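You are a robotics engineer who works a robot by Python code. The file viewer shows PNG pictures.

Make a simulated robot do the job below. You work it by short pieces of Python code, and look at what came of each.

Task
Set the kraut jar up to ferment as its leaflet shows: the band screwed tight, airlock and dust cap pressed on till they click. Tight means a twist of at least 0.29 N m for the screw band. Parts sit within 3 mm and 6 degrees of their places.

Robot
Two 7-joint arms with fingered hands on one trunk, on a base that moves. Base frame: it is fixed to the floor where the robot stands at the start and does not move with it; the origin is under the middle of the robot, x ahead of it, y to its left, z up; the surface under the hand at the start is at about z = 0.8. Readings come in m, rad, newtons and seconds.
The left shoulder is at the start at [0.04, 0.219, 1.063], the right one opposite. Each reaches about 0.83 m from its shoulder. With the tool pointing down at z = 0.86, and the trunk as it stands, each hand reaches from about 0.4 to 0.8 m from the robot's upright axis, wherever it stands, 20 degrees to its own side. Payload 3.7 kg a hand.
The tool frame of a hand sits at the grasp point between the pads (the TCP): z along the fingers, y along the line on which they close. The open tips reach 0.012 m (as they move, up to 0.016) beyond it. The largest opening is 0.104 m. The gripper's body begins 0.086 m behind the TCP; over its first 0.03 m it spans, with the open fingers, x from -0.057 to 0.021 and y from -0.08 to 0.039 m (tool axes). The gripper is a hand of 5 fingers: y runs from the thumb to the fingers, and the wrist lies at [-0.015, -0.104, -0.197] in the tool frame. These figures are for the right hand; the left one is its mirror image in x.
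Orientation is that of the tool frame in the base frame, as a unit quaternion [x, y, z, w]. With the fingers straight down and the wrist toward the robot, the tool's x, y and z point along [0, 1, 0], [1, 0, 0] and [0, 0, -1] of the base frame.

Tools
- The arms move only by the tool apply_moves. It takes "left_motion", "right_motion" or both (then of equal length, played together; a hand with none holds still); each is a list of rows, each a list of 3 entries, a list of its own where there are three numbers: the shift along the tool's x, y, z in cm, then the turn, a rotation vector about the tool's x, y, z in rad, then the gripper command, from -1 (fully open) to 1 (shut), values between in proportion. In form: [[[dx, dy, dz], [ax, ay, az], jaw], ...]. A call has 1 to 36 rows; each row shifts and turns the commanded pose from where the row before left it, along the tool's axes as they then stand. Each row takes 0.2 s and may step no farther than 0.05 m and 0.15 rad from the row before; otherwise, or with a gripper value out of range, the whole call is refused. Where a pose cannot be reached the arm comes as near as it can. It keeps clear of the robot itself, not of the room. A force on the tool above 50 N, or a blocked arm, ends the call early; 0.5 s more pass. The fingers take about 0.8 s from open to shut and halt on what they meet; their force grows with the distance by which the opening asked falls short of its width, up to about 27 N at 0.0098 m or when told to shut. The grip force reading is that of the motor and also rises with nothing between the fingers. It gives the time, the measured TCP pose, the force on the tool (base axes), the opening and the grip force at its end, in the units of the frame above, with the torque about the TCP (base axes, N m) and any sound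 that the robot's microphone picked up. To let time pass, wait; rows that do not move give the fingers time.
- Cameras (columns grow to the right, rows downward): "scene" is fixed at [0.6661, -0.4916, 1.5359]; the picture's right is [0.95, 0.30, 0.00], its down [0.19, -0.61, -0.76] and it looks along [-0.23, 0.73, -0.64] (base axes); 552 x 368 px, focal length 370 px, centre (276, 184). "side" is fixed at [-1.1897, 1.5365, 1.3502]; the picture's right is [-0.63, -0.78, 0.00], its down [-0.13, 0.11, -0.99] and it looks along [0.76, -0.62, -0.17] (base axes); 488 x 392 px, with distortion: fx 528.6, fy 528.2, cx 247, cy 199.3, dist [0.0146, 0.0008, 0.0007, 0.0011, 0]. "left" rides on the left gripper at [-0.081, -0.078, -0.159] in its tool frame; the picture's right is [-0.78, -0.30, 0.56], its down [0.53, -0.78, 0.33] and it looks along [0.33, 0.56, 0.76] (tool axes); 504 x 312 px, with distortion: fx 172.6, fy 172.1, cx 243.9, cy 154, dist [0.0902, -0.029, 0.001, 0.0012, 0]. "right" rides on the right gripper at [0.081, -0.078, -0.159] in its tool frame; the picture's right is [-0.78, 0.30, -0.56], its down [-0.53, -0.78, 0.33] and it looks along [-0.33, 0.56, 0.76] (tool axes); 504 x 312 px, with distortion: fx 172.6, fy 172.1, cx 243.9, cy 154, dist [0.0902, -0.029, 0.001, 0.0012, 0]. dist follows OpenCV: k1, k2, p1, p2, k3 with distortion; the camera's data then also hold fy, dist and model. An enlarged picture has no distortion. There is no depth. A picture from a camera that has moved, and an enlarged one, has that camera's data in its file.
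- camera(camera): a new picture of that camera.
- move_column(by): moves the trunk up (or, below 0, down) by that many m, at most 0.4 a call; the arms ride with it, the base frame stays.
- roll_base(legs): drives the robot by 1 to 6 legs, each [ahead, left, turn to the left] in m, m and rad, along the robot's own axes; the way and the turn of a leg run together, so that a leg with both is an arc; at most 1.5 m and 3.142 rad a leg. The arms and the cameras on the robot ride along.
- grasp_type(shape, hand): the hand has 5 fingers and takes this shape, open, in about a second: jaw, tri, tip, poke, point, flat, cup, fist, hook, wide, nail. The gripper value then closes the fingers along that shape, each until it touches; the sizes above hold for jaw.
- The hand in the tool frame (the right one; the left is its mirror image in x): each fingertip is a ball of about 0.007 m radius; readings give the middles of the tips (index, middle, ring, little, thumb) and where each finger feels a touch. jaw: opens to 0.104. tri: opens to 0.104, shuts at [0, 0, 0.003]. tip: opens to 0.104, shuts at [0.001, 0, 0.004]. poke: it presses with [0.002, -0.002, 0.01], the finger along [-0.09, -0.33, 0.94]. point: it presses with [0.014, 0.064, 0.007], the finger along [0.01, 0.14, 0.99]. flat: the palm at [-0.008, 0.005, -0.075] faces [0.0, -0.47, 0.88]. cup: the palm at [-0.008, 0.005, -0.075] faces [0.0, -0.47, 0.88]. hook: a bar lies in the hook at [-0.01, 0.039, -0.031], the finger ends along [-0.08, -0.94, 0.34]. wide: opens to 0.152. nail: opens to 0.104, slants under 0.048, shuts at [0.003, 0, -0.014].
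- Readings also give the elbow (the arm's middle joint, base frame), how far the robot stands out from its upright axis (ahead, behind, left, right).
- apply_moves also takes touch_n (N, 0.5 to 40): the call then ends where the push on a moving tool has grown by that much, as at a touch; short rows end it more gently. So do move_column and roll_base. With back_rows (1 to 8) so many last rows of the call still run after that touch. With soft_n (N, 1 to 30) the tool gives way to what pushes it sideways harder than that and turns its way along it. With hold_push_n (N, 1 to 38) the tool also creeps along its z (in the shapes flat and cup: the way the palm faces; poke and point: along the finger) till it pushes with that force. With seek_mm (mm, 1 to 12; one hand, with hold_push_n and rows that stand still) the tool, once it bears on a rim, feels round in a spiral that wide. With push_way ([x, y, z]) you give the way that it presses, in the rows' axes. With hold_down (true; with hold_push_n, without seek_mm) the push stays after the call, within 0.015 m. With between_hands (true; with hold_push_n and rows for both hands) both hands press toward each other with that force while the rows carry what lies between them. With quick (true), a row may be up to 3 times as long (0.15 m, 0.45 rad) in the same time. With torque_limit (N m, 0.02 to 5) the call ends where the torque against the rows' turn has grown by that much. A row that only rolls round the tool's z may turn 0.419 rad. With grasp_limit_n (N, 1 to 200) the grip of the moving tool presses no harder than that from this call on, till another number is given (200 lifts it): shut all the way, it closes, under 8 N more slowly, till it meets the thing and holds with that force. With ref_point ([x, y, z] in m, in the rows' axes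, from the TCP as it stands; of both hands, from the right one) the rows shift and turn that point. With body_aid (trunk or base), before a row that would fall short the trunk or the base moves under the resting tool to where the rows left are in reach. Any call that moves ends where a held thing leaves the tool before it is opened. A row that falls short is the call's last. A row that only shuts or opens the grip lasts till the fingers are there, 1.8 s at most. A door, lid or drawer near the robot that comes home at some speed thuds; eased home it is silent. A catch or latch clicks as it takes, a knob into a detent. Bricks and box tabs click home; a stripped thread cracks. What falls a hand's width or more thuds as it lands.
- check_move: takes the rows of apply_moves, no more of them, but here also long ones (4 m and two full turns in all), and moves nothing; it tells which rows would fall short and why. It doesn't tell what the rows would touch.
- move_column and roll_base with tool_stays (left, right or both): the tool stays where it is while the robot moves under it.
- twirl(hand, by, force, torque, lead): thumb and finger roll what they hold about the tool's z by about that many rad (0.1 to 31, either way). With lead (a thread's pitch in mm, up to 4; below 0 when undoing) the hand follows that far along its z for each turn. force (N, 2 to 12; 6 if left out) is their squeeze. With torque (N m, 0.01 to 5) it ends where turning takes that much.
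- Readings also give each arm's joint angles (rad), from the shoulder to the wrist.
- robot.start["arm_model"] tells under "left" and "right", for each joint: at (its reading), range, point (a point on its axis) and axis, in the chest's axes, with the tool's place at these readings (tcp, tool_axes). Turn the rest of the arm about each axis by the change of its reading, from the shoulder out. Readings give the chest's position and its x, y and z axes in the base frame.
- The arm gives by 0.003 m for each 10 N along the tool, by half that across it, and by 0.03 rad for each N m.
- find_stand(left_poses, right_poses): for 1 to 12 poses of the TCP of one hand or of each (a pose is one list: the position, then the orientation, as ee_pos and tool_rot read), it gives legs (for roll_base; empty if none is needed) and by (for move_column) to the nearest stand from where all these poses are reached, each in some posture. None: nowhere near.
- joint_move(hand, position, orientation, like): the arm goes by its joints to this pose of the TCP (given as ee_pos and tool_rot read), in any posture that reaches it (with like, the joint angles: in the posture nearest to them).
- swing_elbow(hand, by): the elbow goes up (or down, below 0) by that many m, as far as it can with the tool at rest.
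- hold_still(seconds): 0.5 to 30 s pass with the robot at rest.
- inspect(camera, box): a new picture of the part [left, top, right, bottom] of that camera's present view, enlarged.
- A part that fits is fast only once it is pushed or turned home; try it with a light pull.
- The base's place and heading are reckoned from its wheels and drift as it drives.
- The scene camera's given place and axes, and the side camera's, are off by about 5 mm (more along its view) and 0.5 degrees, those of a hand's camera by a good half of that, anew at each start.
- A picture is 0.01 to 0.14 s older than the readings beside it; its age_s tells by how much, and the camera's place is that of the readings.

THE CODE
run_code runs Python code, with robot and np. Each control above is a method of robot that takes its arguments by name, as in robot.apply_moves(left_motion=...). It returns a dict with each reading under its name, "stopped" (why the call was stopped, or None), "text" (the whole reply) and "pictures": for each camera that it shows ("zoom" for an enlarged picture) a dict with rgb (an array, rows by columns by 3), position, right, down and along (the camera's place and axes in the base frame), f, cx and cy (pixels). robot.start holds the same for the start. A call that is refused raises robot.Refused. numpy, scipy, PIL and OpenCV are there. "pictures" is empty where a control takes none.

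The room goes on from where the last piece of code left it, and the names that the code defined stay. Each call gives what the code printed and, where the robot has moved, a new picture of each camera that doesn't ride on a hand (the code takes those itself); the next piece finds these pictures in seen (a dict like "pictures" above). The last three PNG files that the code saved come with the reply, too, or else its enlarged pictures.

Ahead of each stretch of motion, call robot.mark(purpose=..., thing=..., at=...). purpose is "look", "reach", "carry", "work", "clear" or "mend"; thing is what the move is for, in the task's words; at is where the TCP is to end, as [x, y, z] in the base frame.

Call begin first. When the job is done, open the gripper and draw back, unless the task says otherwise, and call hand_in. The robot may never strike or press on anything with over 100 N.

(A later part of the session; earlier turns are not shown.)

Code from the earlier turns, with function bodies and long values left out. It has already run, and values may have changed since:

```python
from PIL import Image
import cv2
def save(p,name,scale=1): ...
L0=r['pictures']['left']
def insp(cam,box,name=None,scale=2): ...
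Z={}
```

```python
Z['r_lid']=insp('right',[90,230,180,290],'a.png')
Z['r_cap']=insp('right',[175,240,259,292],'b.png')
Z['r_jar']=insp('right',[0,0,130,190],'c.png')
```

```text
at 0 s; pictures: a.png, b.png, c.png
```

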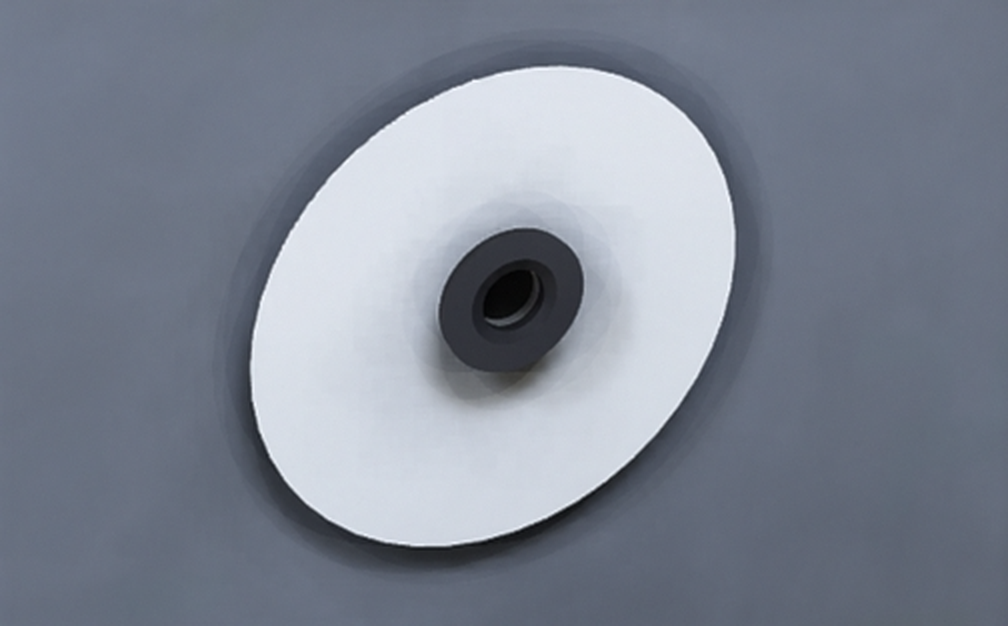

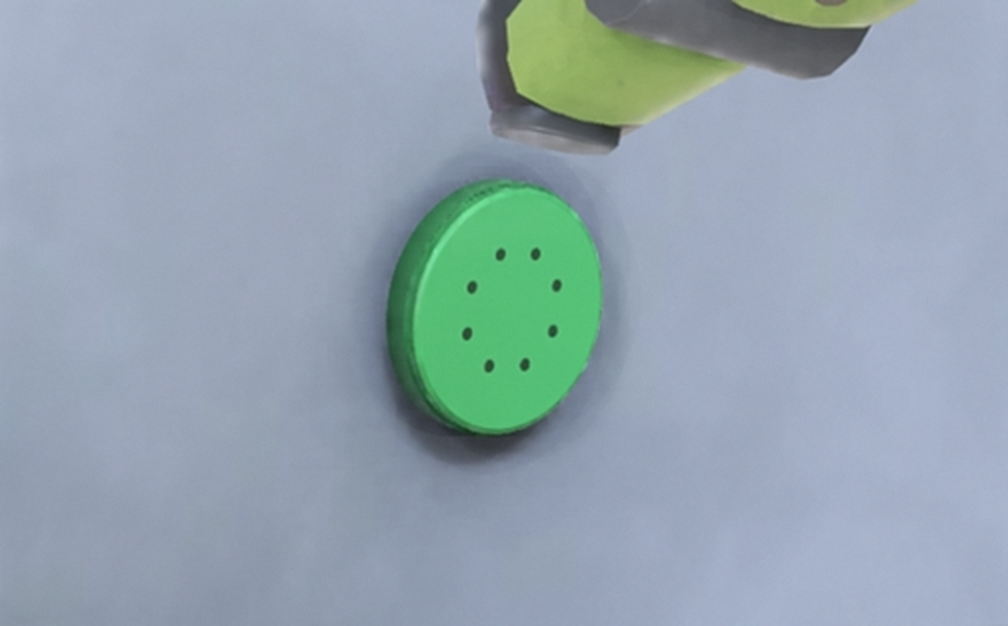

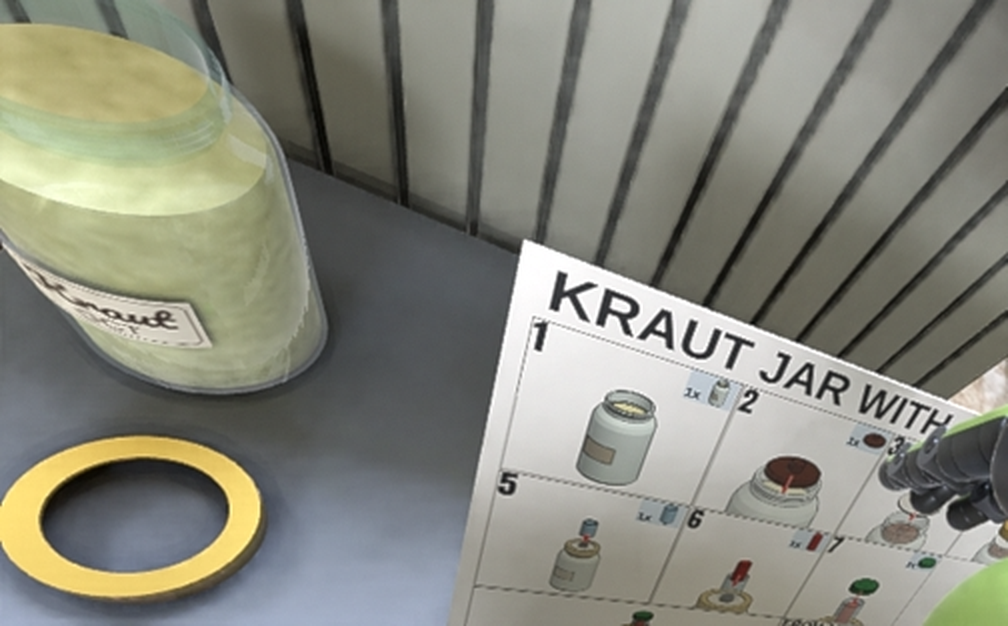

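```python
from scipy.spatial.transform import Rotation as Rot
from scipy.optimize import least_squares
np.set_printoptions(precision=4,suppress=True,linewidth=150)
def ray(p,U,V,s=2):
    u=U/s; v=V/s
    x=(u-p['cx'])/p['f']; y=(v-p['cy'])/p.get('fy',p['f'])
    if p.get('dist') is not None and np.any(p['dist']):
        K=np.array([[p['f'],0,p['cx']],[0,p.get('fy',p['f']),p['cy']],[0,0,1]])
        x,y=cv2.undistortPoints(np.array([[[u,v]]],float),K,np.array(p['dist']))[0,0]
    d=x*np.array(p['right'])+y*np.array(p['down'])+np.array(p['along'])
    return np.array(p['position']),d/np.linalg.norm(d)
def onz(p,U,V,z,s=2):
    o,d=ray(p,U,V,s); return o+d*(z-o[2])/d[2]
def proj(p,X,s=2):
    X=np.atleast_2d(X)-p['position']
    c=np.stack([X@p['right'],X@p['down'],X@p['along']],1)
    x=c[:,0]/c[:,2]; y=c[:,1]/c[:,2]
    if p.get('dist') is not None and np.any(p['dist']):
        k1,k2,p1,p2,k3=p['dist']; r2=x*x+y*y; q=1+k1*r2+k2*r2*r2+k3*r2**3
        x,y=x*q+2*p1*x*y+p2*(r2+2*x*x), y*q+p1*(r2+2*y*y)+2*p2*x*y
    return np.stack([x*p['f']+p['cx'],y*p.get('fy',p['f'])+p['cy']],1)*s
def tri(obs):
    A=np.zeros((3,3));b=np.zeros(3);rs=[]
    for p,U,V in obs:
        o,d=ray(p,U,V);M=np.eye(3)-np.outer(d,d);A+=M;b+=M@o;rs.append((o,M))
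    X=np.linalg.solve(A,b)
    return X,[round(np.linalg.norm(M@(X-o))*1000,1) for o,M in rs]
for k,p in Z.items(): print(k,{a:b for a,b in p.items() if a in('f','cx','cy','fy','dist','position')})
obs={
'knob':[('s_wr',533,194),('d_wr',241,375),('l_wr',366,408)],
'red':[('s_wr',441,366),('d_wr',427,243),('l_wr',742,147),('d_air',789,575)],
'grom':[('s_lid',526,323),('d_wr',629,192),('r_lid',511,300)],
'cap':[('s_cap',523,368),('d_wr',927,112),('r_cap',512,309.5)],
'band':[('l_band',503,311),('d_jar',714,515),('r_jar',136,514)],
'air':[('s_air',605,200),('d_jar',754,106),('d_air',241,154)],
'leafTL':[('s_jar',418,202),('d_all',346,60),('r_jar',524,240)],
'leafBL':[('s_lid',975,130),('d_wr',274,255)],
'tabcorner':[('s_wr',276,121),('d_wr',354,573)],
'foot':[('l_jar',908,104),('d_jar',671,440)],
}
for k,o in obs.items():
    print(k,*tri([(Z[a],u,v) for a,u,v in o]))
```

```text
s_wr {'position': array([ 0.6661, -0.4916,  1.5359]), 'f': 2221.8, 'cx': 606.0, 'cy': 193.0}
s_lid {'position': array([ 0.6661, -0.4916,  1.5359]), 'f': 2221.8, 'cx': 636.0, 'cy': -143.0}
s_cap {'position': array([ 0.6661, -0.4916,  1.5359]), 'f': 2221.8, 'cx': 756.0, 'cy': -515.0}
s_air {'position': array([ 0.6661, -0.4916,  1.5359]), 'f': 2221.8, 'cx': -312.0, 'cy': -323.0}
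s_jar {'position': array([ 0.6661, -0.4916,  1.5359]), 'f': 1703.4, 'cx': 50.6, 'cy': 317.4}
d_all {'position': array([-1.1897,  1.5365,  1.3502]), 'f': 1518.2, 'cx': 235.4, 'cy': 93.3}
d_jar {'position': array([-1.1897,  1.5365,  1.3502]), 'f': 2875.6, 'cx': 496.8, 'cy': 7.0}
d_wr {'position': array([-1.1897,  1.5365,  1.3502]), 'f': 3187.1, 'cx': 72.1, 'cy': -140.0}
d_air {'position': array([-1.1897,  1.5365,  1.3502]), 'f': 3183.9, 'cx': 253.1, 'cy': 26.1}
l_jar {'position': array([0.2129, 0.3695, 1.3395]), 'f': 774.9, 'cx': 49.9, 'cy': 263.1}
l_band {'position': array([0.2129, 0.3695, 1.3395]), 'f': 1046.7, 'cx': -293.3, 'cy': 114.5}
l_wr {'position': array([0.2129, 0.3695, 1.3395]), 'f': 751.2, 'cx': -445.6, 'cy': -105.0}
r_lid {'position': array([0.3418, 0.146 , 1.2893]), 'f': 931.8, 'cx': 810.3, 'cy': -388.8}
r_cap {'position': array([0.3418, 0.146 , 1.2893]), 'f': 1065.0, 'cx': 413.0, 'cy': -510.1}
r_jar {'position': array([0.3418, 0.146 , 1.2893]), 'f': 291.5, 'cx': 434.5, 'cy': 253.7}
knob [0.2173 0.3388 0.8262] [np.float64(4.0), np.float64(10.6), np.float64(9.8)]
red [0.24   0.2469 0.8487] [np.float64(6.4), np.float64(8.3), np.float64(12.3), np.float64(8.2)]
grom [0.321  0.0817 0.8223] [np.float64(5.6), np.float64(9.7), np.float64(5.1)]
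cap [ 0.3584 -0.1028  0.8158] [np.float64(7.0), np.float64(10.6), np.float64(4.8)]
band [0.4003 0.3521 0.8213] [np.float64(8.8), np.float64(12.9), np.float64(4.2)]
air [0.7327 0.0935 0.8882] [np.float64(13.4), np.float64(6.7), np.float64(6.7)]
leafTL [0.5255 0.241  1.0612] [np.float64(5.8), np.float64(11.2), np.float64(5.6)]
leafBL [0.3885 0.1837 0.8029] [np.float64(8.1), np.float64(8.1)]
tabcorner [0.1234 0.3815 0.7973] [np.float64(5.9), np.float64(5.9)]
foot [0.5637 0.2555 0.8025] [np.float64(10.2), np.float64(10.2)]
at 0 s; pictures: none, as the robot has not moved
```

```python
def corr(p,c):
    # c: 6 vec in camera frame: shift (right,down,along), rot about same
    M=np.stack([p['right'],p['down'],p['along']],1)
    U_,_,Vt=np.linalg.svd(M); M=U_@Vt
    M2=M@Rot.from_rotvec(c[3:]).as_matrix()
    q=dict(p); q['position']=p['position']+M@c[:3]; q['right'],q['down'],q['along']=M2.T
    return q
cams=['s','d','l','r']
sig={'s':[.004,.004,.007,.006,.006,.006],'d':[.004,.004,.007,.006,.006,.006],'l':[.002,.002,.0035,.0035,.0035,.0035],'r':[.002,.002,.0035,.0035,.0035,.0035]}
def BA(obs,extra=None,pxs=2.0):
    names=list(obs)
    X0=np.concatenate([tri([(Z[a],u,v) for a,u,v in obs[k]])[0] for k in names])
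    def f(x):
        C={c:x[6*i:6*i+6] for i,c in enumerate(cams)}
        P={k:x[24+3*i:27+3*i] for i,k in enumerate(names)}
        res=[C[c]/np.array(sig[c]) for c in cams]
        for k in names:
            for a,u,v in obs[k]:
                res.append((proj(corr(Z[a],C[a[0]]),P[k])[0]-[u,v])/pxs)
        if extra: res.append(extra(C,P))
        return np.concatenate(res)
    s=least_squares(f,np.concatenate([np.zeros(24),X0]),x_scale=0.01)
    x=s.x
    C={c:x[6*i:6*i+6] for i,c in enumerate(cams)}
    P={k:x[24+3*i:27+3*i] for i,k in enumerate(names)}
    cov=np.linalg.inv(s.jac.T@s.jac); sd=np.sqrt(np.diag(cov))
    for c in cams: print(c,C[c]*1000)
    for i,k in enumerate(names): print(k,P[k],'sd',sd[24+3*i:27+3*i]*1000,[np.round(proj(corr(Z[a],C[a[0]]),P[k])[0]-[u,v],1).tolist() for a,u,v in obs[k]])
    return C,P
C,P=BA(obs)
```

```text
s [ 0.7773 -0.1572 -2.7215  3.602  -5.2417 -4.6226]
d [ 2.1751  0.8613  1.6402 -1.692   7.2645  1.4769]
l [-0.8389  0.0079  4.1079  0.4688 -1.2158  1.9636]
r [ 0.4843  0.8213 -2.4955 -1.8497  1.3032 -0.3799]
knob [0.2117 0.3367 0.826 ] sd [2.0326 1.8548 2.6131] [[-1.1, 0.3], [-1.3, -0.1], [0.1, -0.3]]
red [0.2325 0.2428 0.8467] sd [2.0011 1.8579 2.512 ] [[-0.7, 0.1], [-0.1, 0.2], [-0.1, -0.2], [-0.4, -0.2]]
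grom [0.3137 0.0782 0.8205] sd [1.9744 1.9095 2.6771] [[-0.5, -0.0], [-1.7, 0.2], [0.4, 0.4]]
cap [ 0.3513 -0.1076  0.813 ] sd [2.0613 2.2239 2.7597] [[0.5, 0.1], [0.7, -0.3], [-0.2, 0.2]]
band [0.3962 0.3486 0.8207] sd [2.1495 1.8955 2.6863] [[-1.2, 0.3], [2.4, 0.2], [0.5, -0.9]]
air [0.7214 0.0837 0.8877] sd [2.5255 2.1882 2.8322] [[0.2, -0.2], [0.3, 0.2], [0.3, 0.2]]
leafTL [0.5178 0.2348 1.064 ] sd [2.0747 1.8702 2.304 ] [[0.2, 0.4], [0.9, -0.8], [-0.6, -0.3]]
leafBL [0.3783 0.1793 0.8026] sd [2.0706 1.9635 2.7159] [[0.3, -0.2], [0.4, 0.1]]
tabcorner [0.1114 0.3792 0.7974] sd [2.3125 2.0946 2.6484] [[1.0, -0.5], [1.1, 0.3]]
foot [0.5572 0.2509 0.8012] sd [2.9975 2.2916 3.1183] [[1.6, 0.3], [-1.9, -0.4]]
at 0 s; pictures: none, as the robot has not moved
```

```python
def enh(p,name,s=2,lo=1,hi=99):
    a=p['rgb'].astype(float); l,h=np.percentile(a,[lo,hi]); a=np.clip((a-l)/(h-l),0,1)*255
    Image.fromarray(a.astype(np.uint8)).resize((int(a.shape[1]*s),int(a.shape[0]*s)),Image.LANCZOS).save(name)
Z['s_mouth']=insp('scene',[295,112,355,152]); enh(Z['s_mouth'],'a.png')
Z['d_mouth']=insp('side',[165,185,215,225]); enh(Z['d_mouth'],'b.png')
Z['l_mouth']=insp('left',[248,97,298,135]); enh(Z['l_mouth'],'c.png')
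```

```text
at 0 s; pictures: a.png, b.png, c.png
```

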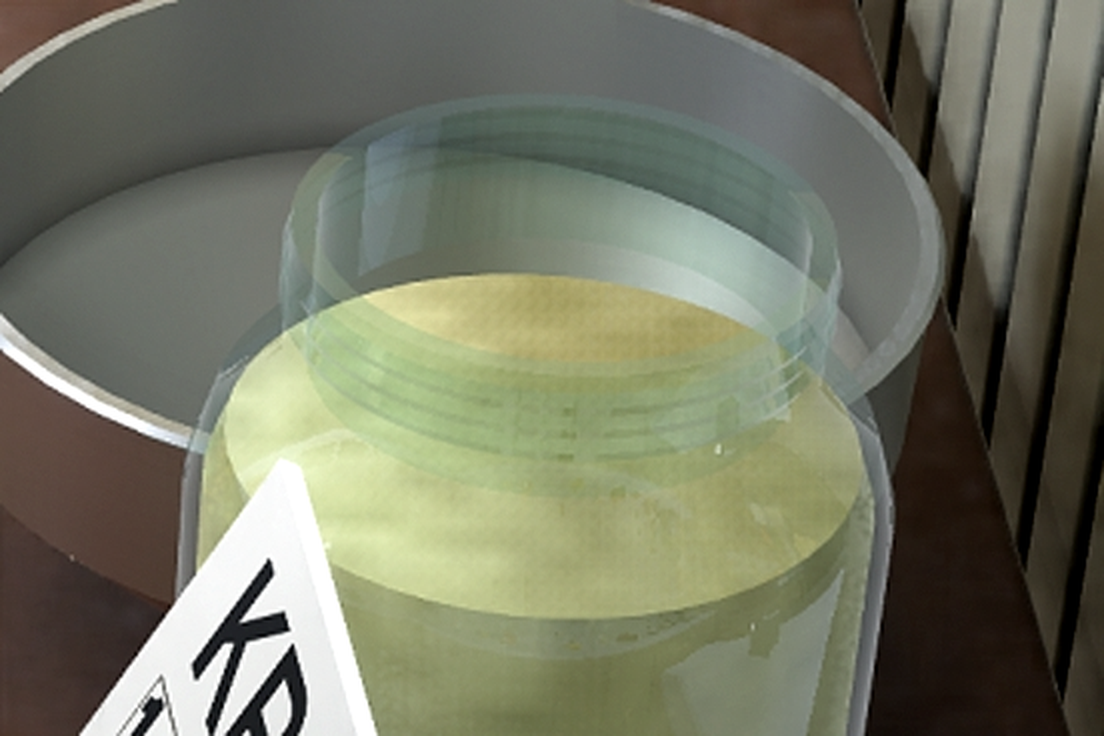

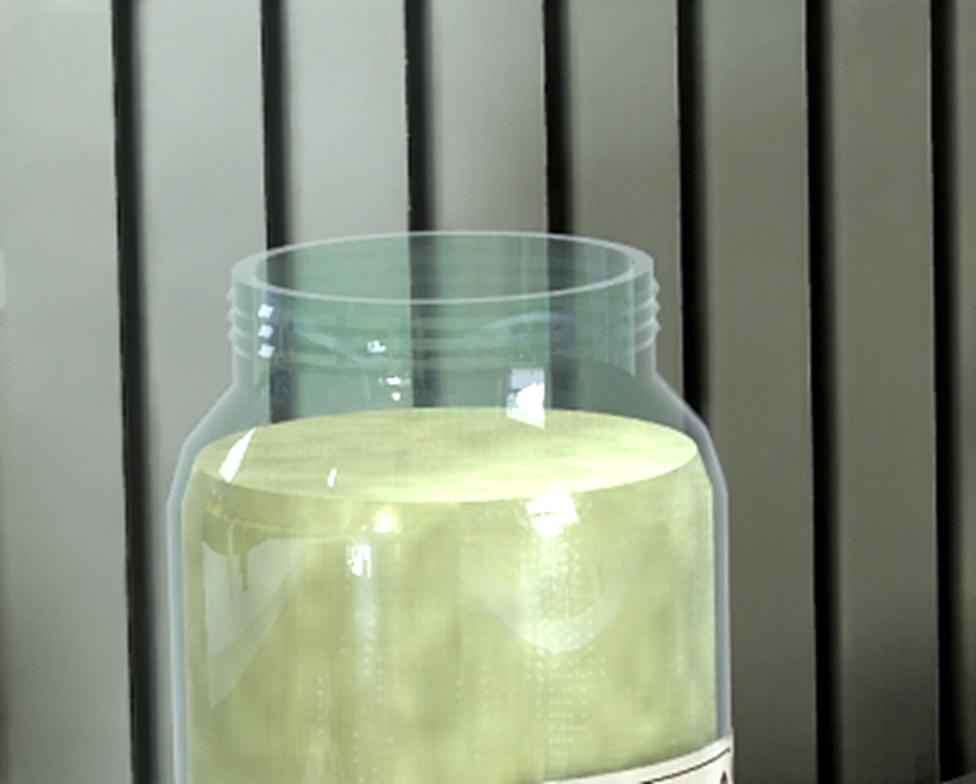

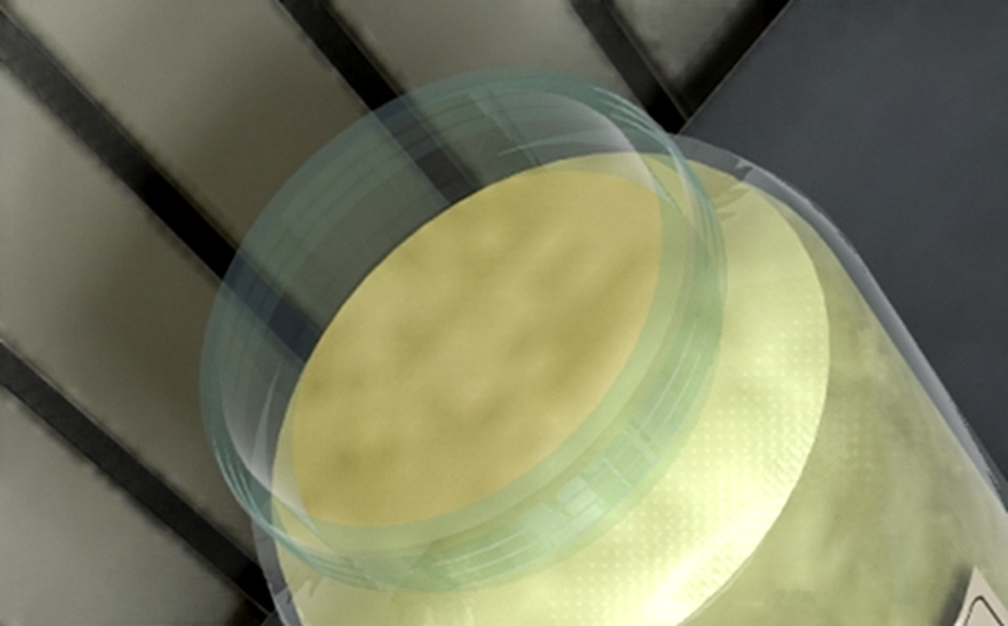

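```python
from PIL import ImageDraw
def cz(k): return corr(Z[k],C[k[0]])
def circ(c,r,n=360):
    t=np.linspace(0,2*np.pi,n); return np.array(c)+r*np.stack([np.cos(t),np.sin(t),0*t],1)
def pdist(poly,pts):
    a=poly[:-1];b=poly[1:];out=[]
    for q in pts:
        d=b-a;t=np.clip(((q-a)*d).sum(1)/(d*d).sum(1),0,1);e=q-(a+t[:,None]*d);n=np.linalg.norm(e,axis=1);i=n.argmin()
        out.append(n[i]*np.sign(d[i,0]*e[i,1]-d[i,1]*e[i,0]))
    return np.array(out)
def fitc(views,x0,fix={}):
    free=[i for i in range(4) if i not in fix]
    def full(y):
        x=np.array(x0,float); x[free]=y
        for i,v in fix.items(): x[i]=v
        return x
    def f(y):
        x=full(y); return np.concatenate([pdist(proj(cz(k) if isinstance(k,str) else k,circ(x[:3],x[3])),np.array(p,float)) for k,p in views])
    s=least_squares(f,np.array(x0,float)[free],x_scale=.001,diff_step=None)
    return full(s.x),np.round(np.sqrt(np.mean(s.fun**2)),2)
def overlay(p,circles,name,pts=[],s=2):
    if isinstance(p,str): p=cz(p)
    im=Image.fromarray(p['rgb']); im=im.resize((im.width*s,im.height*s),Image.LANCZOS); d=ImageDraw.Draw(im)
    for c in circles:
        for q in proj(p,circ(c[:3],c[3],73),s): d.ellipse([q[0]-1,q[1]-1,q[0]+1,q[1]+1],fill=(255,0,255))
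    for X in pts:
        q=proj(p,X,s)[0]; d.line([q[0]-6,q[1],q[0]+6,q[1]],fill=(255,255,0)); d.line([q[0],q[1]-6,q[0],q[1]+6],fill=(255,255,0))
    im.save(name)
rim=fitc([('d_mouth',[(231,273),(654,261),(442,230),(442,304)]),('s_mouth',[(545,94),(292,215),(837,250),(570,377),(400,118),(700,118)]),('l_mouth',[(200,385),(510,69),(380,108),(270,208),(370,551),(690,230)])],[.54,.36,.99,.04]);print('rim',rim)
rin=fitc([('d_mouth',[(256,272),(629,262)]),('s_mouth',[(317,215),(812,250),(570,362)]),('l_mouth',[(222,380),(370,526),(661,230),(560,483)])],[.54,.36,.99,.036]);print('rin',rin)
kr=fitc([('d_mouth',[(195,464),(697,449),(450,408),(450,502)]),('s_mouth',[(530,274),(226,420),(862,470),(560,619)]),('l_mouth',[(829,350),(610,153),(400,243),(273,480),(760,540)])],[.54,.36,.95,.048]);print('kraut',kr)
print('band out',fitc([('l_band',[(282,315),(732,312),(515,122),(500,507)]),('d_jar',[(582,520),(846,513),(714,486),(714,545)]),('r_jar',[(135,435),(261,510),(135,595)])],[.396,.349,.82,.047]))
print('band in',fitc([('l_band',[(340,315),(663,305),(505,174),(497,450)]),('d_jar',[(620,519),(809,513)]),('r_jar',[(41,514),(230,510),(135,573)])],[.396,.349,.82,.034]))
print('band bottom',fitc([('d_jar',[(714,609),(600,592),(830,588)])],[.396,.3486,.80,.047],{0:.3962,1:.3486,3:0.0465}))
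print('lid',fitc([('r_lid',[(251,375),(736,235),(560,66),(425,547)]),('s_lid',[(336,380),(724,345),(553,219),(505,510)]),('d_wr',[(503,230),(754,231),(629,262)])],[.3137,.078,.81,.04]))
print('grom',fitc([('r_lid',[(439,315),(584,283),(523,228),(498,373)]),('s_lid',[(470,328),(581,318),(532,282),(520,364)]),('d_wr',[(593,192),(665,192)])],[.3137,.078,.82,.012]))
print('hole',fitc([('r_lid',[(483,306),(539,289),(516,270),(505,322)])],[.3137,.078,.818,.005],{2:.818}))
print('weight',fitc([('l_wr',[(193,380),(549,450),(330,266),(420,562)]),('s_wr',[(405,262),(671,236),(530,330)]),('d_wr',[(125,436),(358,434)])],[.2117,.3367,.81,.034]))
print('knob',fitc([('l_wr',[(313,401),(420,415),(357,365),(378,452)]),('s_wr',[(494,203),(572,198)]),('d_wr',[(208,381),(274,381)])],[.2117,.3367,.824,.01]))
print('red',fitc([('l_wr',[(667,138),(815,158),(728,97),(755,202)]),('s_wr',[(394,375),(489,365)]),('d_wr',[(391,249),(464,249)])],[.2325,.2428,.845,.011]))
print('cap',fitc([('r_cap',[(602,295),(490,434)]),('s_cap',[(399,395),(657,375)])],[.3513,-.1076,.81,.02],{0:.3513,1:-.1076,2:0.811}))
print('air',fitc([('s_air',[(501,185),(709,215),(587,120),(623,281)]),('d_air',[(191,154),(291,154)])],[.7214,.0837,.8877,.018]))
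print('air in',fitc([('s_air',[(516,185),(694,215),(589,131),(621,270)])],[.7214,.0837,.8877,.016],{2:.8877}))
print('holder',fitc([('s_air',[(364,365),(740,420),(585,548),(430,262)]),('d_air',[(149,304),(245,324)])],[.7214,.0837,.83,.035]))
```

```text
rim (array([0.5217, 0.418 , 0.9948, 0.042 ]), np.float64(3.12))
rin (array([0.5208, 0.4191, 0.9936, 0.038 ]), np.float64(7.24))
kraut (array([0.5218, 0.4182, 0.9571, 0.05  ]), np.float64(3.37))
band out (array([0.3974, 0.3493, 0.8207, 0.0468]), np.float64(2.4))
band in (array([0.398 , 0.3491, 0.8187, 0.0338]), np.float64(1.93))
band bottom (array([0.3962, 0.3486, 0.7997, 0.0465]), np.float64(1.13))
lid (array([0.3137, 0.0777, 0.8086, 0.042 ]), np.float64(1.77))
grom (array([0.3138, 0.078 , 0.821 , 0.0122]), np.float64(1.23))
hole (array([0.3142, 0.0783, 0.818 , 0.0046]), np.float64(0.89))
weight (array([0.2117, 0.3365, 0.8088, 0.0352]), np.float64(0.42))
knob (array([0.2117, 0.3366, 0.8233, 0.0103]), np.float64(0.59))
red (array([0.2324, 0.2431, 0.8456, 0.0116]), np.float64(0.52))
cap (array([ 0.3513, -0.1076,  0.811 ,  0.0232]), np.float64(3.87))
air (array([0.7213, 0.0839, 0.8877, 0.019 ]), np.float64(0.39))
air in (array([0.7213, 0.0837, 0.8877, 0.0163]), np.float64(0.54))
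holder (array([0.7211, 0.0843, 0.8292, 0.0359]), np.float64(0.58))
at 0 s; pictures: none, as the robot has not moved
```

```python
Z['s_full']=insp('scene',[0,0,552,368],'a.png')
Z['d_full']=insp('side',[0,0,488,392],'b.png')
Z['d_base']=insp('side',[250,230,488,392],'c.png')
```

```text
at 0 s; pictures: a.png, b.png, c.png
```

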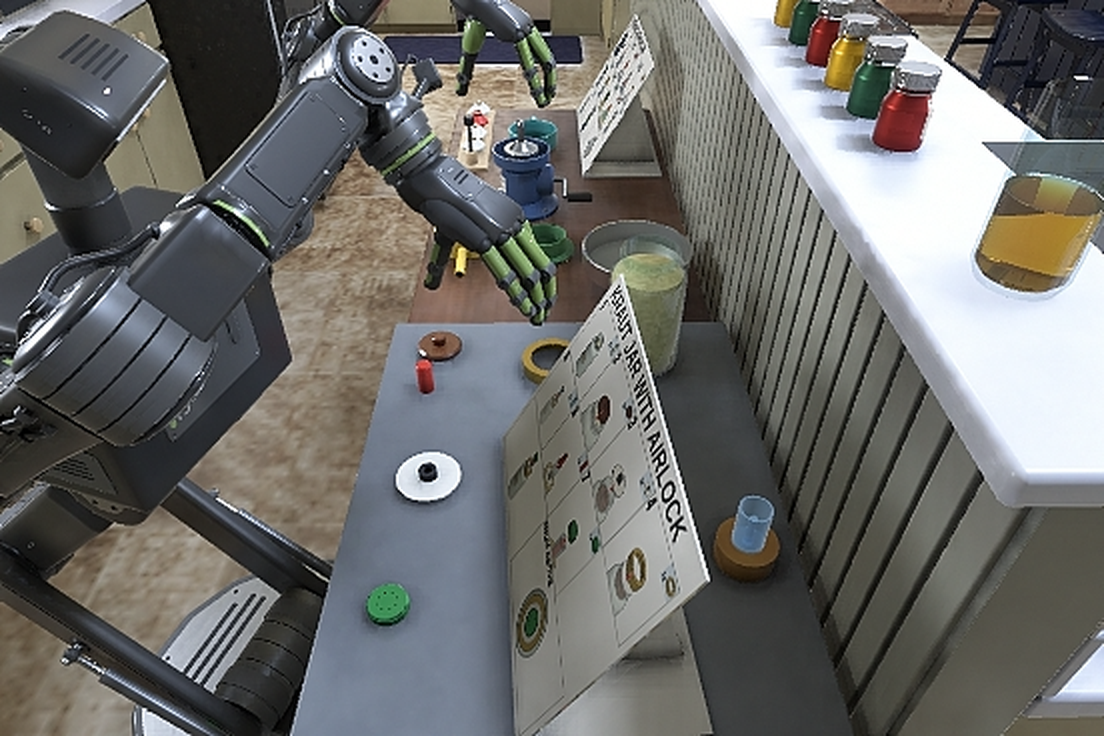

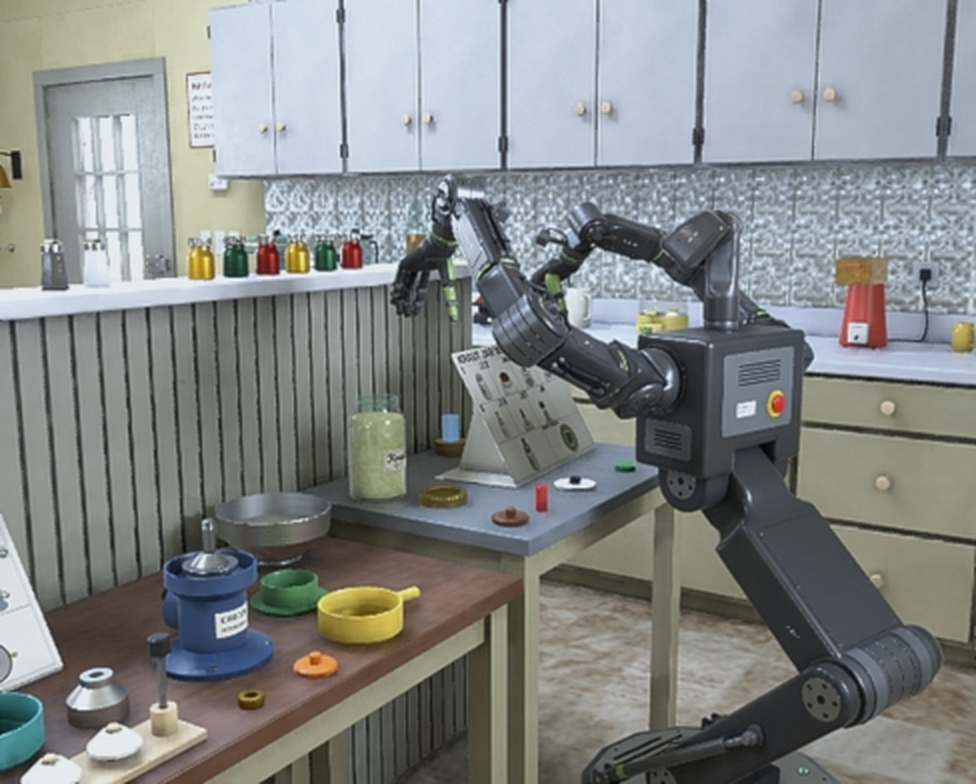

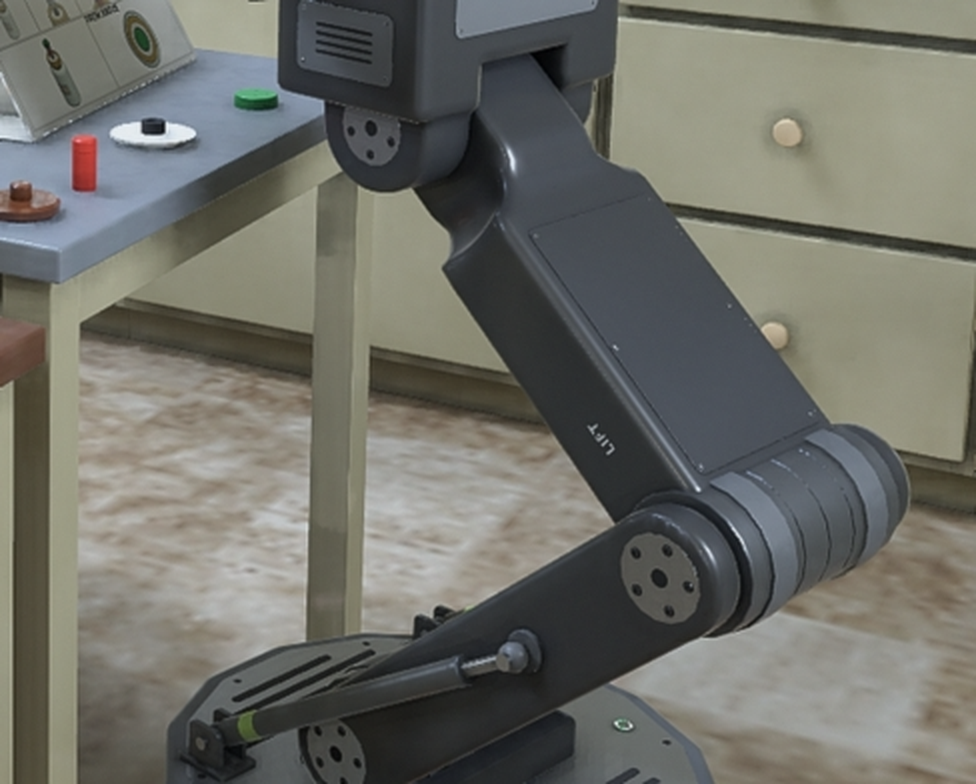

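```python
s=cz('s_full'); d=cz('d_full')
zt=0.799
for n,(u,v) in dict(FL=(396,323),BL=(722,323),Fnear=(296,730),Bnear=(850,730),leafBL=(503,437),leafBnear=(515,730),footback=(709,730)).items(): print(n,onz(s,u,v,zt))
print('leaf TR',onz(s,709,578,1.064), 'TL', onz(s,623,276,1.064))
print('side: leaf BR',onz(cz('d_all'),760,327,0.802),'table corner FR', onz(cz('d_full'),662,472,zt))
# counter
print('red bottle base',tri([(s,897,135),(d,351,267)]))
print('yellow',tri([(s,845,75),(d,297,271)]))
print('counter corner',tri([(s,1000,480),(d,470,268)]))
for z in (1.15,1.2,1.25): print(z,onz(s,1000,478,z),onz(s,700,0,z),onz(d,0,303,z),onz(d,395,274,z))
print('brown corner',tri([(cz('d_full'),521,578),(corr(L0,C['l']),803,577)]))
print('bowl',tri([(d,273,510),(s,636,245)]))
print('leg base', onz(cz('d_full'),662,725,0.0))
a=np.arctan2(*(onz(s,722,323,zt)-onz(s,396,323,zt))[[1,0]]);print(np.degrees(a))
```

```text
FL [0.1113 0.3792 0.799 ]
BL [0.6315 0.5472 0.799 ]
Fnear [ 0.3273 -0.2566  0.799 ]
Bnear [ 0.8447 -0.0897  0.799 ]
leafBL [0.3773 0.1833 0.799 ]
leafBnear [ 0.5318 -0.1906  0.799 ]
footback [ 0.713  -0.1321  0.799 ]
leaf TR [ 0.6797 -0.1501  1.064 ] TL [0.5212 0.2314 1.064 ]
side: leaf BR [ 0.5397 -0.2068  0.802 ] table corner FR [ 0.285  -0.1547  0.799 ]
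red bottle base (array([0.7769, 0.3084, 1.2347]), [np.float64(1.9), np.float64(1.9)])
yellow (array([0.7224, 0.4708, 1.2358]), [np.float64(3.8), np.float64(3.8)])
counter corner (array([ 0.8507, -0.0959,  1.1983]), [np.float64(21.6), np.float64(21.6)])
1.15 [ 0.8572 -0.0696  1.15  ] [0.4542 1.138  1.15  ] [1.3324 0.878  1.15  ] [ 1.7026 -0.4375  1.15  ]
1.2 [ 0.8327 -0.1242  1.2   ] [0.4817 0.9276 1.2   ] [0.6989 1.0427 1.2   ] [0.9761 0.0577 1.2   ]
1.25 [ 0.8082 -0.1789  1.25  ] [0.5092 0.7173 1.25  ] [0.0653 1.2075 1.25  ] [0.2496 0.5528 1.25  ]
brown corner (array([0.1096, 0.3989, 0.7345]), [np.float64(0.4), np.float64(0.4)])
bowl (array([0.4476, 0.6873, 0.8346]), [np.float64(2.7), np.float64(2.7)])
leg base [ 0.5523 -0.4892  0.    ]
17.891187557705212
at 0 s; pictures: none, as the robot has not moved
```

```python
AM=robot.start['arm_model']
def rotm(a,t):
    a=np.array(a,float);a=a/np.linalg.norm(a);K=np.array([[0,-a[2],a[1]],[a[2],0,-a[0]],[-a[1],a[0],0]]);return np.eye(3)+np.sin(t)*K+(1-np.cos(t))*K@K
def Rz(t): return rotm([0,0,1],t)
ARM={}
for h in AM:
    m=AM[h]; T=np.array(m['tool_axes']).T; U_,_,Vt=np.linalg.svd(T)
    ARM[h]=dict(at=np.array(m['at']),rng=np.array(m['range']),pt=np.array(m['point']),ax=np.array(m['axis'])/np.linalg.norm(m['axis'],axis=1)[:,None],tcp=np.array(m['tcp']),T=U_@Vt)
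def fk(h,q):
    m=ARM[h];R=np.eye(3);t=np.zeros(3);pts=[];axs=[]
    for i in range(7):
        pts.append(R@m['pt'][i]+t);axs.append(R@m['ax'][i])
        Ri=rotm(m['ax'][i],q[i]-m['at'][i]);ti=m['pt'][i]-Ri@m['pt'][i]
        t=R@ti+t;R=R@Ri
    return R@m['tcp']+t,R@m['T'],np.array(pts),np.array(axs)
def ik(h,p,R,q0,it=60,null=None):
    q=np.array(q0,float);rng=ARM[h]['rng']
    for k in range(it):
        pp,RR,pts,axs=fk(h,q)
        e=np.concatenate([p-pp,0.3*Rot.from_matrix(R@RR.T).as_rotvec()])
        J=np.concatenate([np.cross(axs,pp-pts).T,0.3*axs.T])
        if np.linalg.norm(e)<1e-4 and null is None: break
        Ji=J.T@np.linalg.inv(J@J.T+1e-4*np.eye(6))
        dq=Ji@e
        if null is not None and k<it-8: dq+=(np.eye(7)-Ji@J)@null(q)
        n=np.abs(dq).max()
        if n>0.4: dq*=0.4/n
        q=np.clip(q+dq,rng[:,0]+.03,rng[:,1]-.03)
    return q,np.linalg.norm(e)
def Rdown(yaw,tx=0,ty=0):
    # tool y points along heading yaw (deg); z down; then turned about the tool's x, y (deg)
    a=np.radians(yaw);y=np.array([np.cos(a),np.sin(a),0]);z=np.array([0,0,-1.]);R=np.stack([np.cross(y,z),y,z],1)
    return R@rotm([0,1,0],np.radians(ty))@rotm([1,0,0],np.radians(tx))
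TA=np.radians(18.0); uu=np.array([np.cos(TA),np.sin(TA),0]); vv=np.array([-np.sin(TA),np.cos(TA),0]); zz=np.array([0,0,1.])
def uvz(X): X=np.array(X); return np.array([X@uu,X@vv,X[...,2]]).T
for h in ('left','right'):
    pp,RR,pts,axs=fk(h,ARM[h]['at']); print(h,(pts-pp)@RR, axs[6]@RR)
print(robot.check_move(left_motion=[[[0,0,5],[0,0,0],-1]])['text'])
Z['s_rh']=insp('scene',[160,0,300,170],'a.png')
Z['d_lh']=insp('side',[185,75,335,215],'b.png')
Z['s_lh']=insp('scene',[215,0,295,60],'c.png')
```

```text
left [[-0.2971 -0.2505  0.1169]
 [-0.2285 -0.2505  0.1169]
 [-0.1422 -0.2754  0.0855]
 [ 0.058  -0.3195 -0.0022]
 [ 0.0563 -0.2525 -0.0707]
 [ 0.0151 -0.1044 -0.1973]
 [ 0.015  -0.0714 -0.1534]] [ 0.     -0.6019 -0.7986]
right [[-0.2139 -0.3804  0.0689]
 [-0.2824 -0.3804  0.0689]
 [-0.2925 -0.3027  0.0148]
 [-0.2964 -0.1221 -0.1157]
 [-0.2083 -0.1053 -0.1494]
 [-0.0149 -0.1045 -0.1972]
 [-0.015  -0.0714 -0.1533]] [-0.      0.6018  0.7986]
every row is in reach
left fingertips at the last pose, as now bent (base frame): [[0.349, 0.443, 1.127], [0.35, 0.46, 1.126], [0.351, 0.477, 1.13], [0.348, 0.492, 1.149], [0.232, 0.449, 1.128]]
at 0 s; pictures: scene, side, a.png, b.png, c.png
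```

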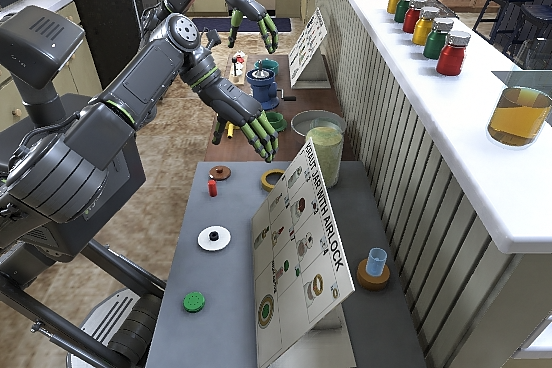

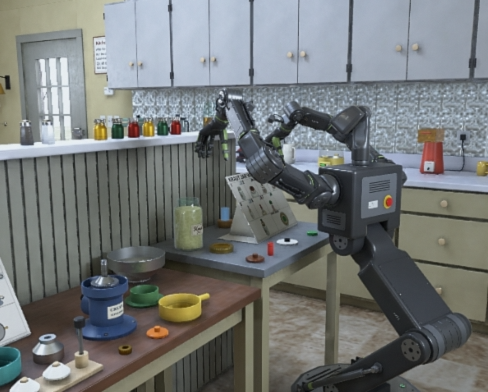

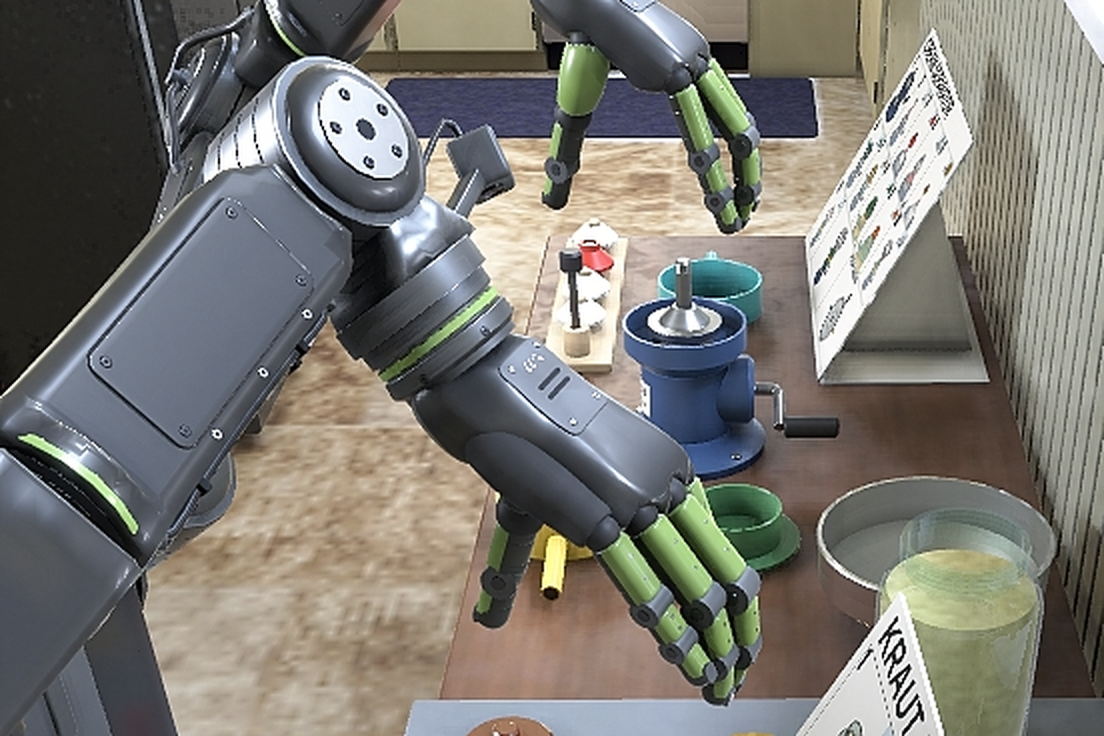

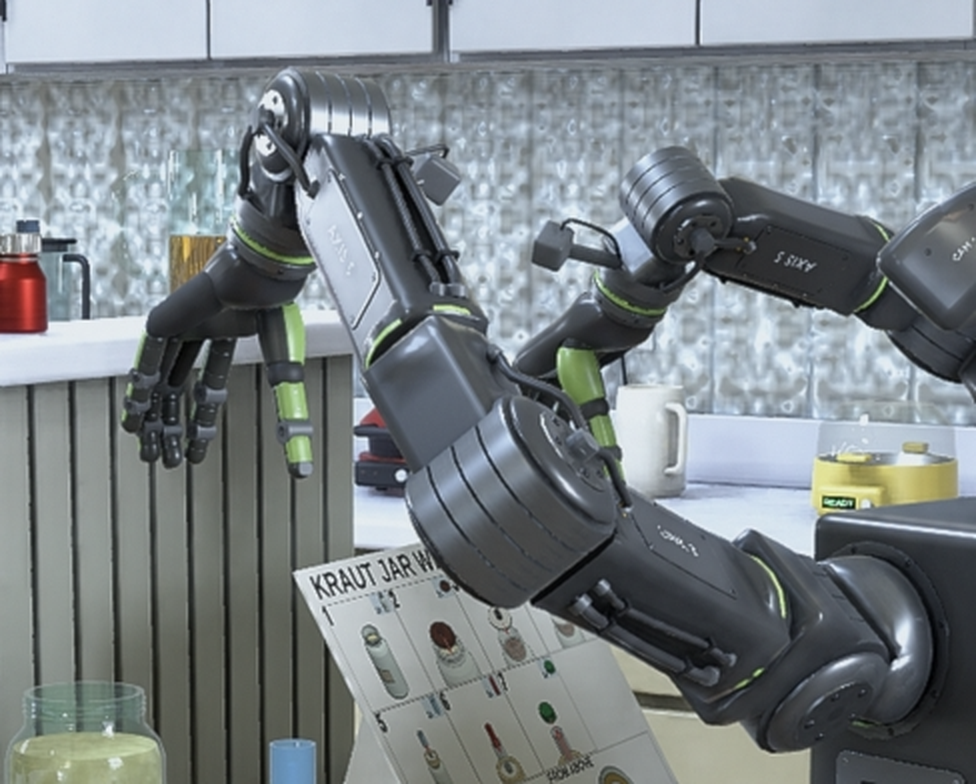

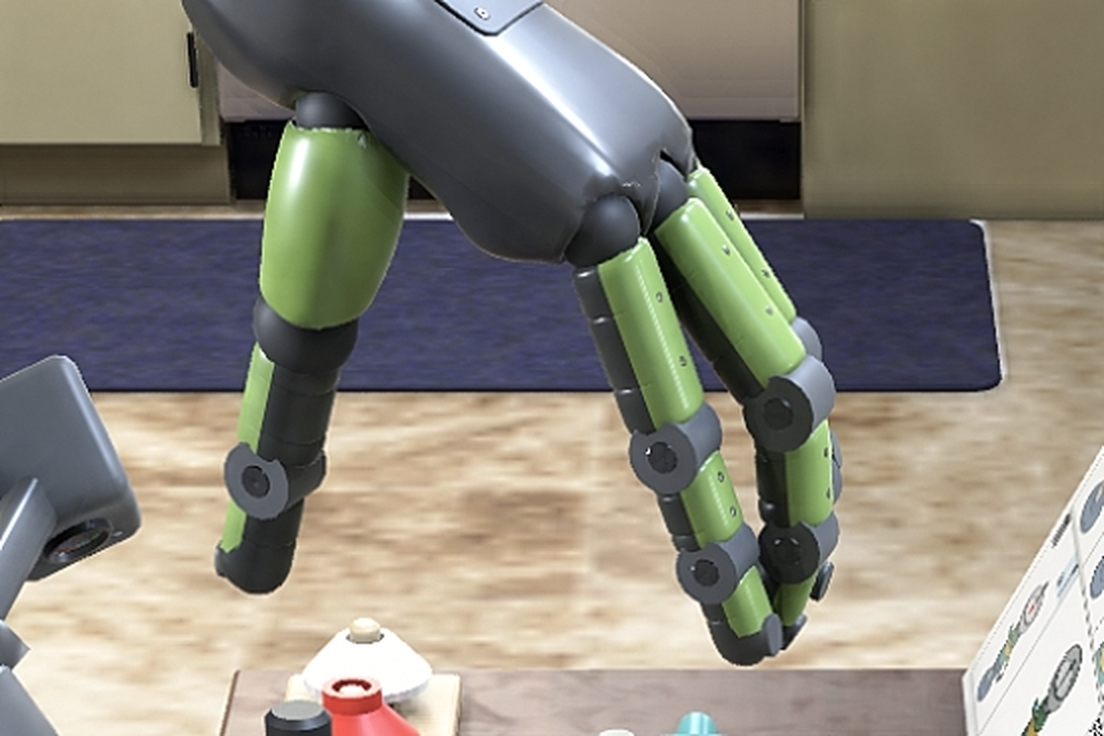

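```python
JAR=np.array([0.5217,0.418,0.995]); WT=np.array([0.2117,0.3366,0.826]); LID=np.array([0.3138,0.078,0.821]); BAND=np.array([0.3974,0.3493,0.8207])
AIR=np.array([0.7213,0.0839,0.8877]); RED=np.array([0.2324,0.2431,0.8467]); CAP=np.array([0.3513,-0.1076,0.813])
LTL=np.array([0.519,0.234,1.064]);LTR=np.array([0.681,-0.151,1.064]);LBL=np.array([0.378,0.180,0.80])
le1=(LTR-LTL);LW=np.linalg.norm(le1);le1/=LW;le2=LBL-LTL;le2-=le1*(le2@le1);LH=np.linalg.norm(le2);le2/=LH;le3=np.cross(le1,le2)
def box(P,lo,hi):
    d=np.maximum(np.array(lo)-P,P-np.array(hi));return np.linalg.norm(np.maximum(d,0),axis=-1)+np.minimum(d.max(-1),0)
lb=np.cross(zz,le1)  # horizontal, pointing behind leaflet
def sdf(P,jar=True,names=False):
    Q=uvz(P);D={}
    D['table']=box(Q,[.223,-.55,.76],[.77,.326,.80])
    D['wall']=box(Q,[.78,-.40,0],[1,2,1.2]);D['counter']=box(Q,[.745,-.40,1.17],[1.1,2,1.212]);D['bottles']=box(Q,[.795,-.25,1.2],[1.,1.,1.33])
    L=np.stack([(P-LTL)@le1,(P-LTL)@le2,(P-LTL)@le3],-1);D['leaflet']=box(L,[0,0,-.003],[LW,LH,.003])
    W=np.stack([(P-LTL)@le1,(P-LTL)@lb,P[...,2]],-1);D['prop']=box(W,[.05,-.03,.8],[LW-.05,.02,.97])
    D['bowl']=np.maximum(np.linalg.norm(P[...,:2]-[.4476,.6873],axis=-1)-.125,P[...,2]-.84)
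    if jar: D['jar']=np.maximum(np.linalg.norm(P[...,:2]-JAR[:2],axis=-1)-.056,P[...,2]-1.0)
    return D
def spheres(h,q,base):
    pp,RR,pts,axs=fk(h,q);B=Rz(base[2]);o=np.array([base[0],base[1],base[3]])
    S=[];mx=1 if h=='right' else -1
    sh,el,wr=pts[1],pts[3],pts[5]
    for t in (.3,.55,.8): S.append((sh+(el-sh)*t,.055,'upper'))
    for t in (-.025,.025): S.append((el+axs[3]*t,.06,'elbow'))
    for t in (0,.25,.5,.75): S.append((pts[4]+(wr-pts[4])*t,.042,'fore'))
    for t in (-.022,.022): S.append((wr+axs[5]*t,.04,'wrist'))
    for x,y,z,r,n in [(-.015,-.071,-.153,.04,'cuff'),(-.015,-.05,-.125,.036,'cuff'),(-.035,-.015,-.10,.025,'palm'),(0,-.015,-.10,.025,'palm'),(-.035,.015,-.08,.022,'palm'),(0,.02,-.08,.022,'palm'),(.088,-.086,-.172,.028,'cam')]:
        S.append((pp+RR@np.array([x*mx,y,z]),r,n))
    return np.array([B@s[0]+o for s in S]),np.array([s[1] for s in S]),[s[2] for s in S]
def clear(h,q,base,jar=True):
    Pn,r,n=spheres(h,q,base);D=sdf(Pn,jar);best=(9,'','')
    for k,dv in D.items():
        i=(dv-r).argmin()
        if dv[i]-r[i]<best[0]: best=(round(float(dv[i]-r[i]),3),n[i],k)
    return best
def tochest(base,p,R):
    B=Rz(base[2]);return B.T@(np.array(p)-[base[0],base[1],base[3]]),B.T@R
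rs=np.random.RandomState(0)
def sols(h,base,p,R,n=14,jar=True):
    pc,Rc=tochest(base,p,R);out=[];rng=ARM[h]['rng']
    w=pc+Rc@np.array([-.015 if h=='right' else .015,-.1045,-.197])
    if np.linalg.norm(w-ARM[h]['pt'][1])>0.625: return []
    for i in range(n):
        q0=ARM[h]['at']+rs.randn(7)*[.7,.7,.7,.3,.6,.3,.7]*(i>0)
        q,e=ik(h,pc,Rc,np.clip(q0,rng[:,0]+.1,rng[:,1]-.1),40)
        if e<1e-3:
            out.append((clear(h,q,base,jar),round(float(np.minimum(q-rng[:,0],rng[:,1]-q).min()),2),np.round(q,2)))
    return sorted(out,key=lambda o:-min(o[0][0],o[1]*.15))
import time
t0=time.time()
for base in [(0,0,np.radians(30),1.22),(0,0,np.radians(0),1.22),(0.06,0.05,np.radians(25),1.22)]:
    print('BASE',base)
    for h in ('right','left'):
      for yaw in ([48,63,78,93] if h=='right' else [-12,-27,-42,-57]):
        for ty in (0,):
            s_=sols(h,base,AIR-[0,0,.012],Rdown(yaw,0,ty),8)
            print(h,yaw,ty,s_[0] if s_ else None)
print(time.time()-t0)
```

```text
BASE (0, 0, np.float64(0.5235987755982988), 1.22)
right 48 0 None
right 63 0 None
right 78 0 None
right 93 0 None
left -12 0 None
left -27 0 None
left -42 0 None
left -57 0 None
BASE (0, 0, np.float64(0.0), 1.22)
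right 48 0 None
right 63 0 None
right 78 0 None
right 93 0 None
left -12 0 ((-0.021, 'fore', 'leaflet'), 0.28, array([ 1.24, -0.03, -1.02,  0.31,  0.87, -0.78,  0.13]))
left -27 0 None
left -42 0 None
left -57 0 None
BASE (0.06, 0.05, np.float64(0.4363323129985824), 1.22)
right 48 0 ((-0.014, 'wrist', 'leaflet'), 0.09, array([ 1.72,  0.63, -2.39,  1.29, -1.36,  0.28, -2.91]))
right 63 0 None
right 78 0 None
right 93 0 None
left -12 0 None
left -27 0 None
left -42 0 None
left -57 0 None
2.726391553878784
at 0 s; pictures: none, as the robot has not moved
```

```python
def sols(h,base,p,R,n=14,jar=True):
    pc,Rc=tochest(base,p,R);out=[];rng=ARM[h]['rng']
    w=pc+Rc@np.array([-.015 if h=='right' else .015,-.1045,-.197])
    if np.linalg.norm(w-ARM[h]['pt'][1])>0.64: return []
    for i in range(n):
        q0=rs.uniform([0,-.3,-2.2,.4,-2.5,-1.5,-2.5],[2.6,1.8,2.2,2.,2.5,1.5,2.5])
        q,e=ik(h,pc,Rc,q0,50)
        if e<1e-3:
            out.append((clear(h,q,base,jar),round(float(np.minimum(q-rng[:,0],rng[:,1]-q).min()),2),np.round(q,2)))
    return sorted(out,key=lambda o:-min(o[0][0],o[1]*.15))
t0=time.time()
for base in [(0,0,np.radians(30),1.22),(0.06,0.05,np.radians(25),1.22)]:
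    print('BASE',base)
    for h in ('right','left'):
      for yaw in ([48,63,78,93,108] if h=='right' else [-27,-42,-57]):
        for ty in (0,):
            s_=sols(h,base,AIR-[0,0,.012],Rdown(yaw,0,ty),30)
            print(h,yaw,ty,len(s_),s_[0] if s_ else None)
print(time.time()-t0)
```

```text
BASE (0, 0, np.float64(0.5235987755982988), 1.22)
right 48 0 20 ((-0.017, 'wrist', 'leaflet'), 0.03, array([ 1.67, -0.05,  2.54,  0.93,  1.62,  0.67,  1.66]))
right 63 0 24 ((-0.018, 'cam', 'leaflet'), 0.03, array([ 1.61,  0.46, -2.54,  0.74, -0.1 ,  0.54,  2.11]))
right 78 0 18 ((-0.017, 'cam', 'leaflet'), 0.34, array([ 1.27,  0.43, -1.32,  0.38,  1.95, -1.01, -1.13]))
right 93 0 0 None
right 108 0 0 None
left -27 0 0 None
left -42 0 0 None
left -57 0 0 None
BASE (0.06, 0.05, np.float64(0.4363323129985824), 1.22)
right 48 0 21 ((-0.015, 'wrist', 'leaflet'), 0.55, array([ 1.53,  0.73, -2.01,  1.29,  1.5 , -0.48,  0.27]))
right 63 0 21 ((-0.018, 'cam', 'leaflet'), 0.03, array([ 1.74,  0.56, -2.53,  1.16,  2.83, -0.34, -0.93]))
right 78 0 23 ((-0.017, 'cam', 'leaflet'), 0.95, array([ 1.25,  0.69, -1.47,  0.99,  1.9 , -0.86, -0.85]))
right 93 0 21 ((-0.009, 'cam', 'leaflet'), 0.61, array([ 1.35,  0.58, -1.67,  0.75,  2.25, -1.01, -1.3 ]))
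right 108 0 19 ((0.006, 'cam', 'leaflet'), 0.24, array([ 1.42,  0.33, -2.33,  0.3 , -0.15,  1.28,  1.36]))
left -27 0 0 None
left -42 0 0 None
left -57 0 0 None
7.743482351303101
at 0 s; pictures: none, as the robot has not moved
```

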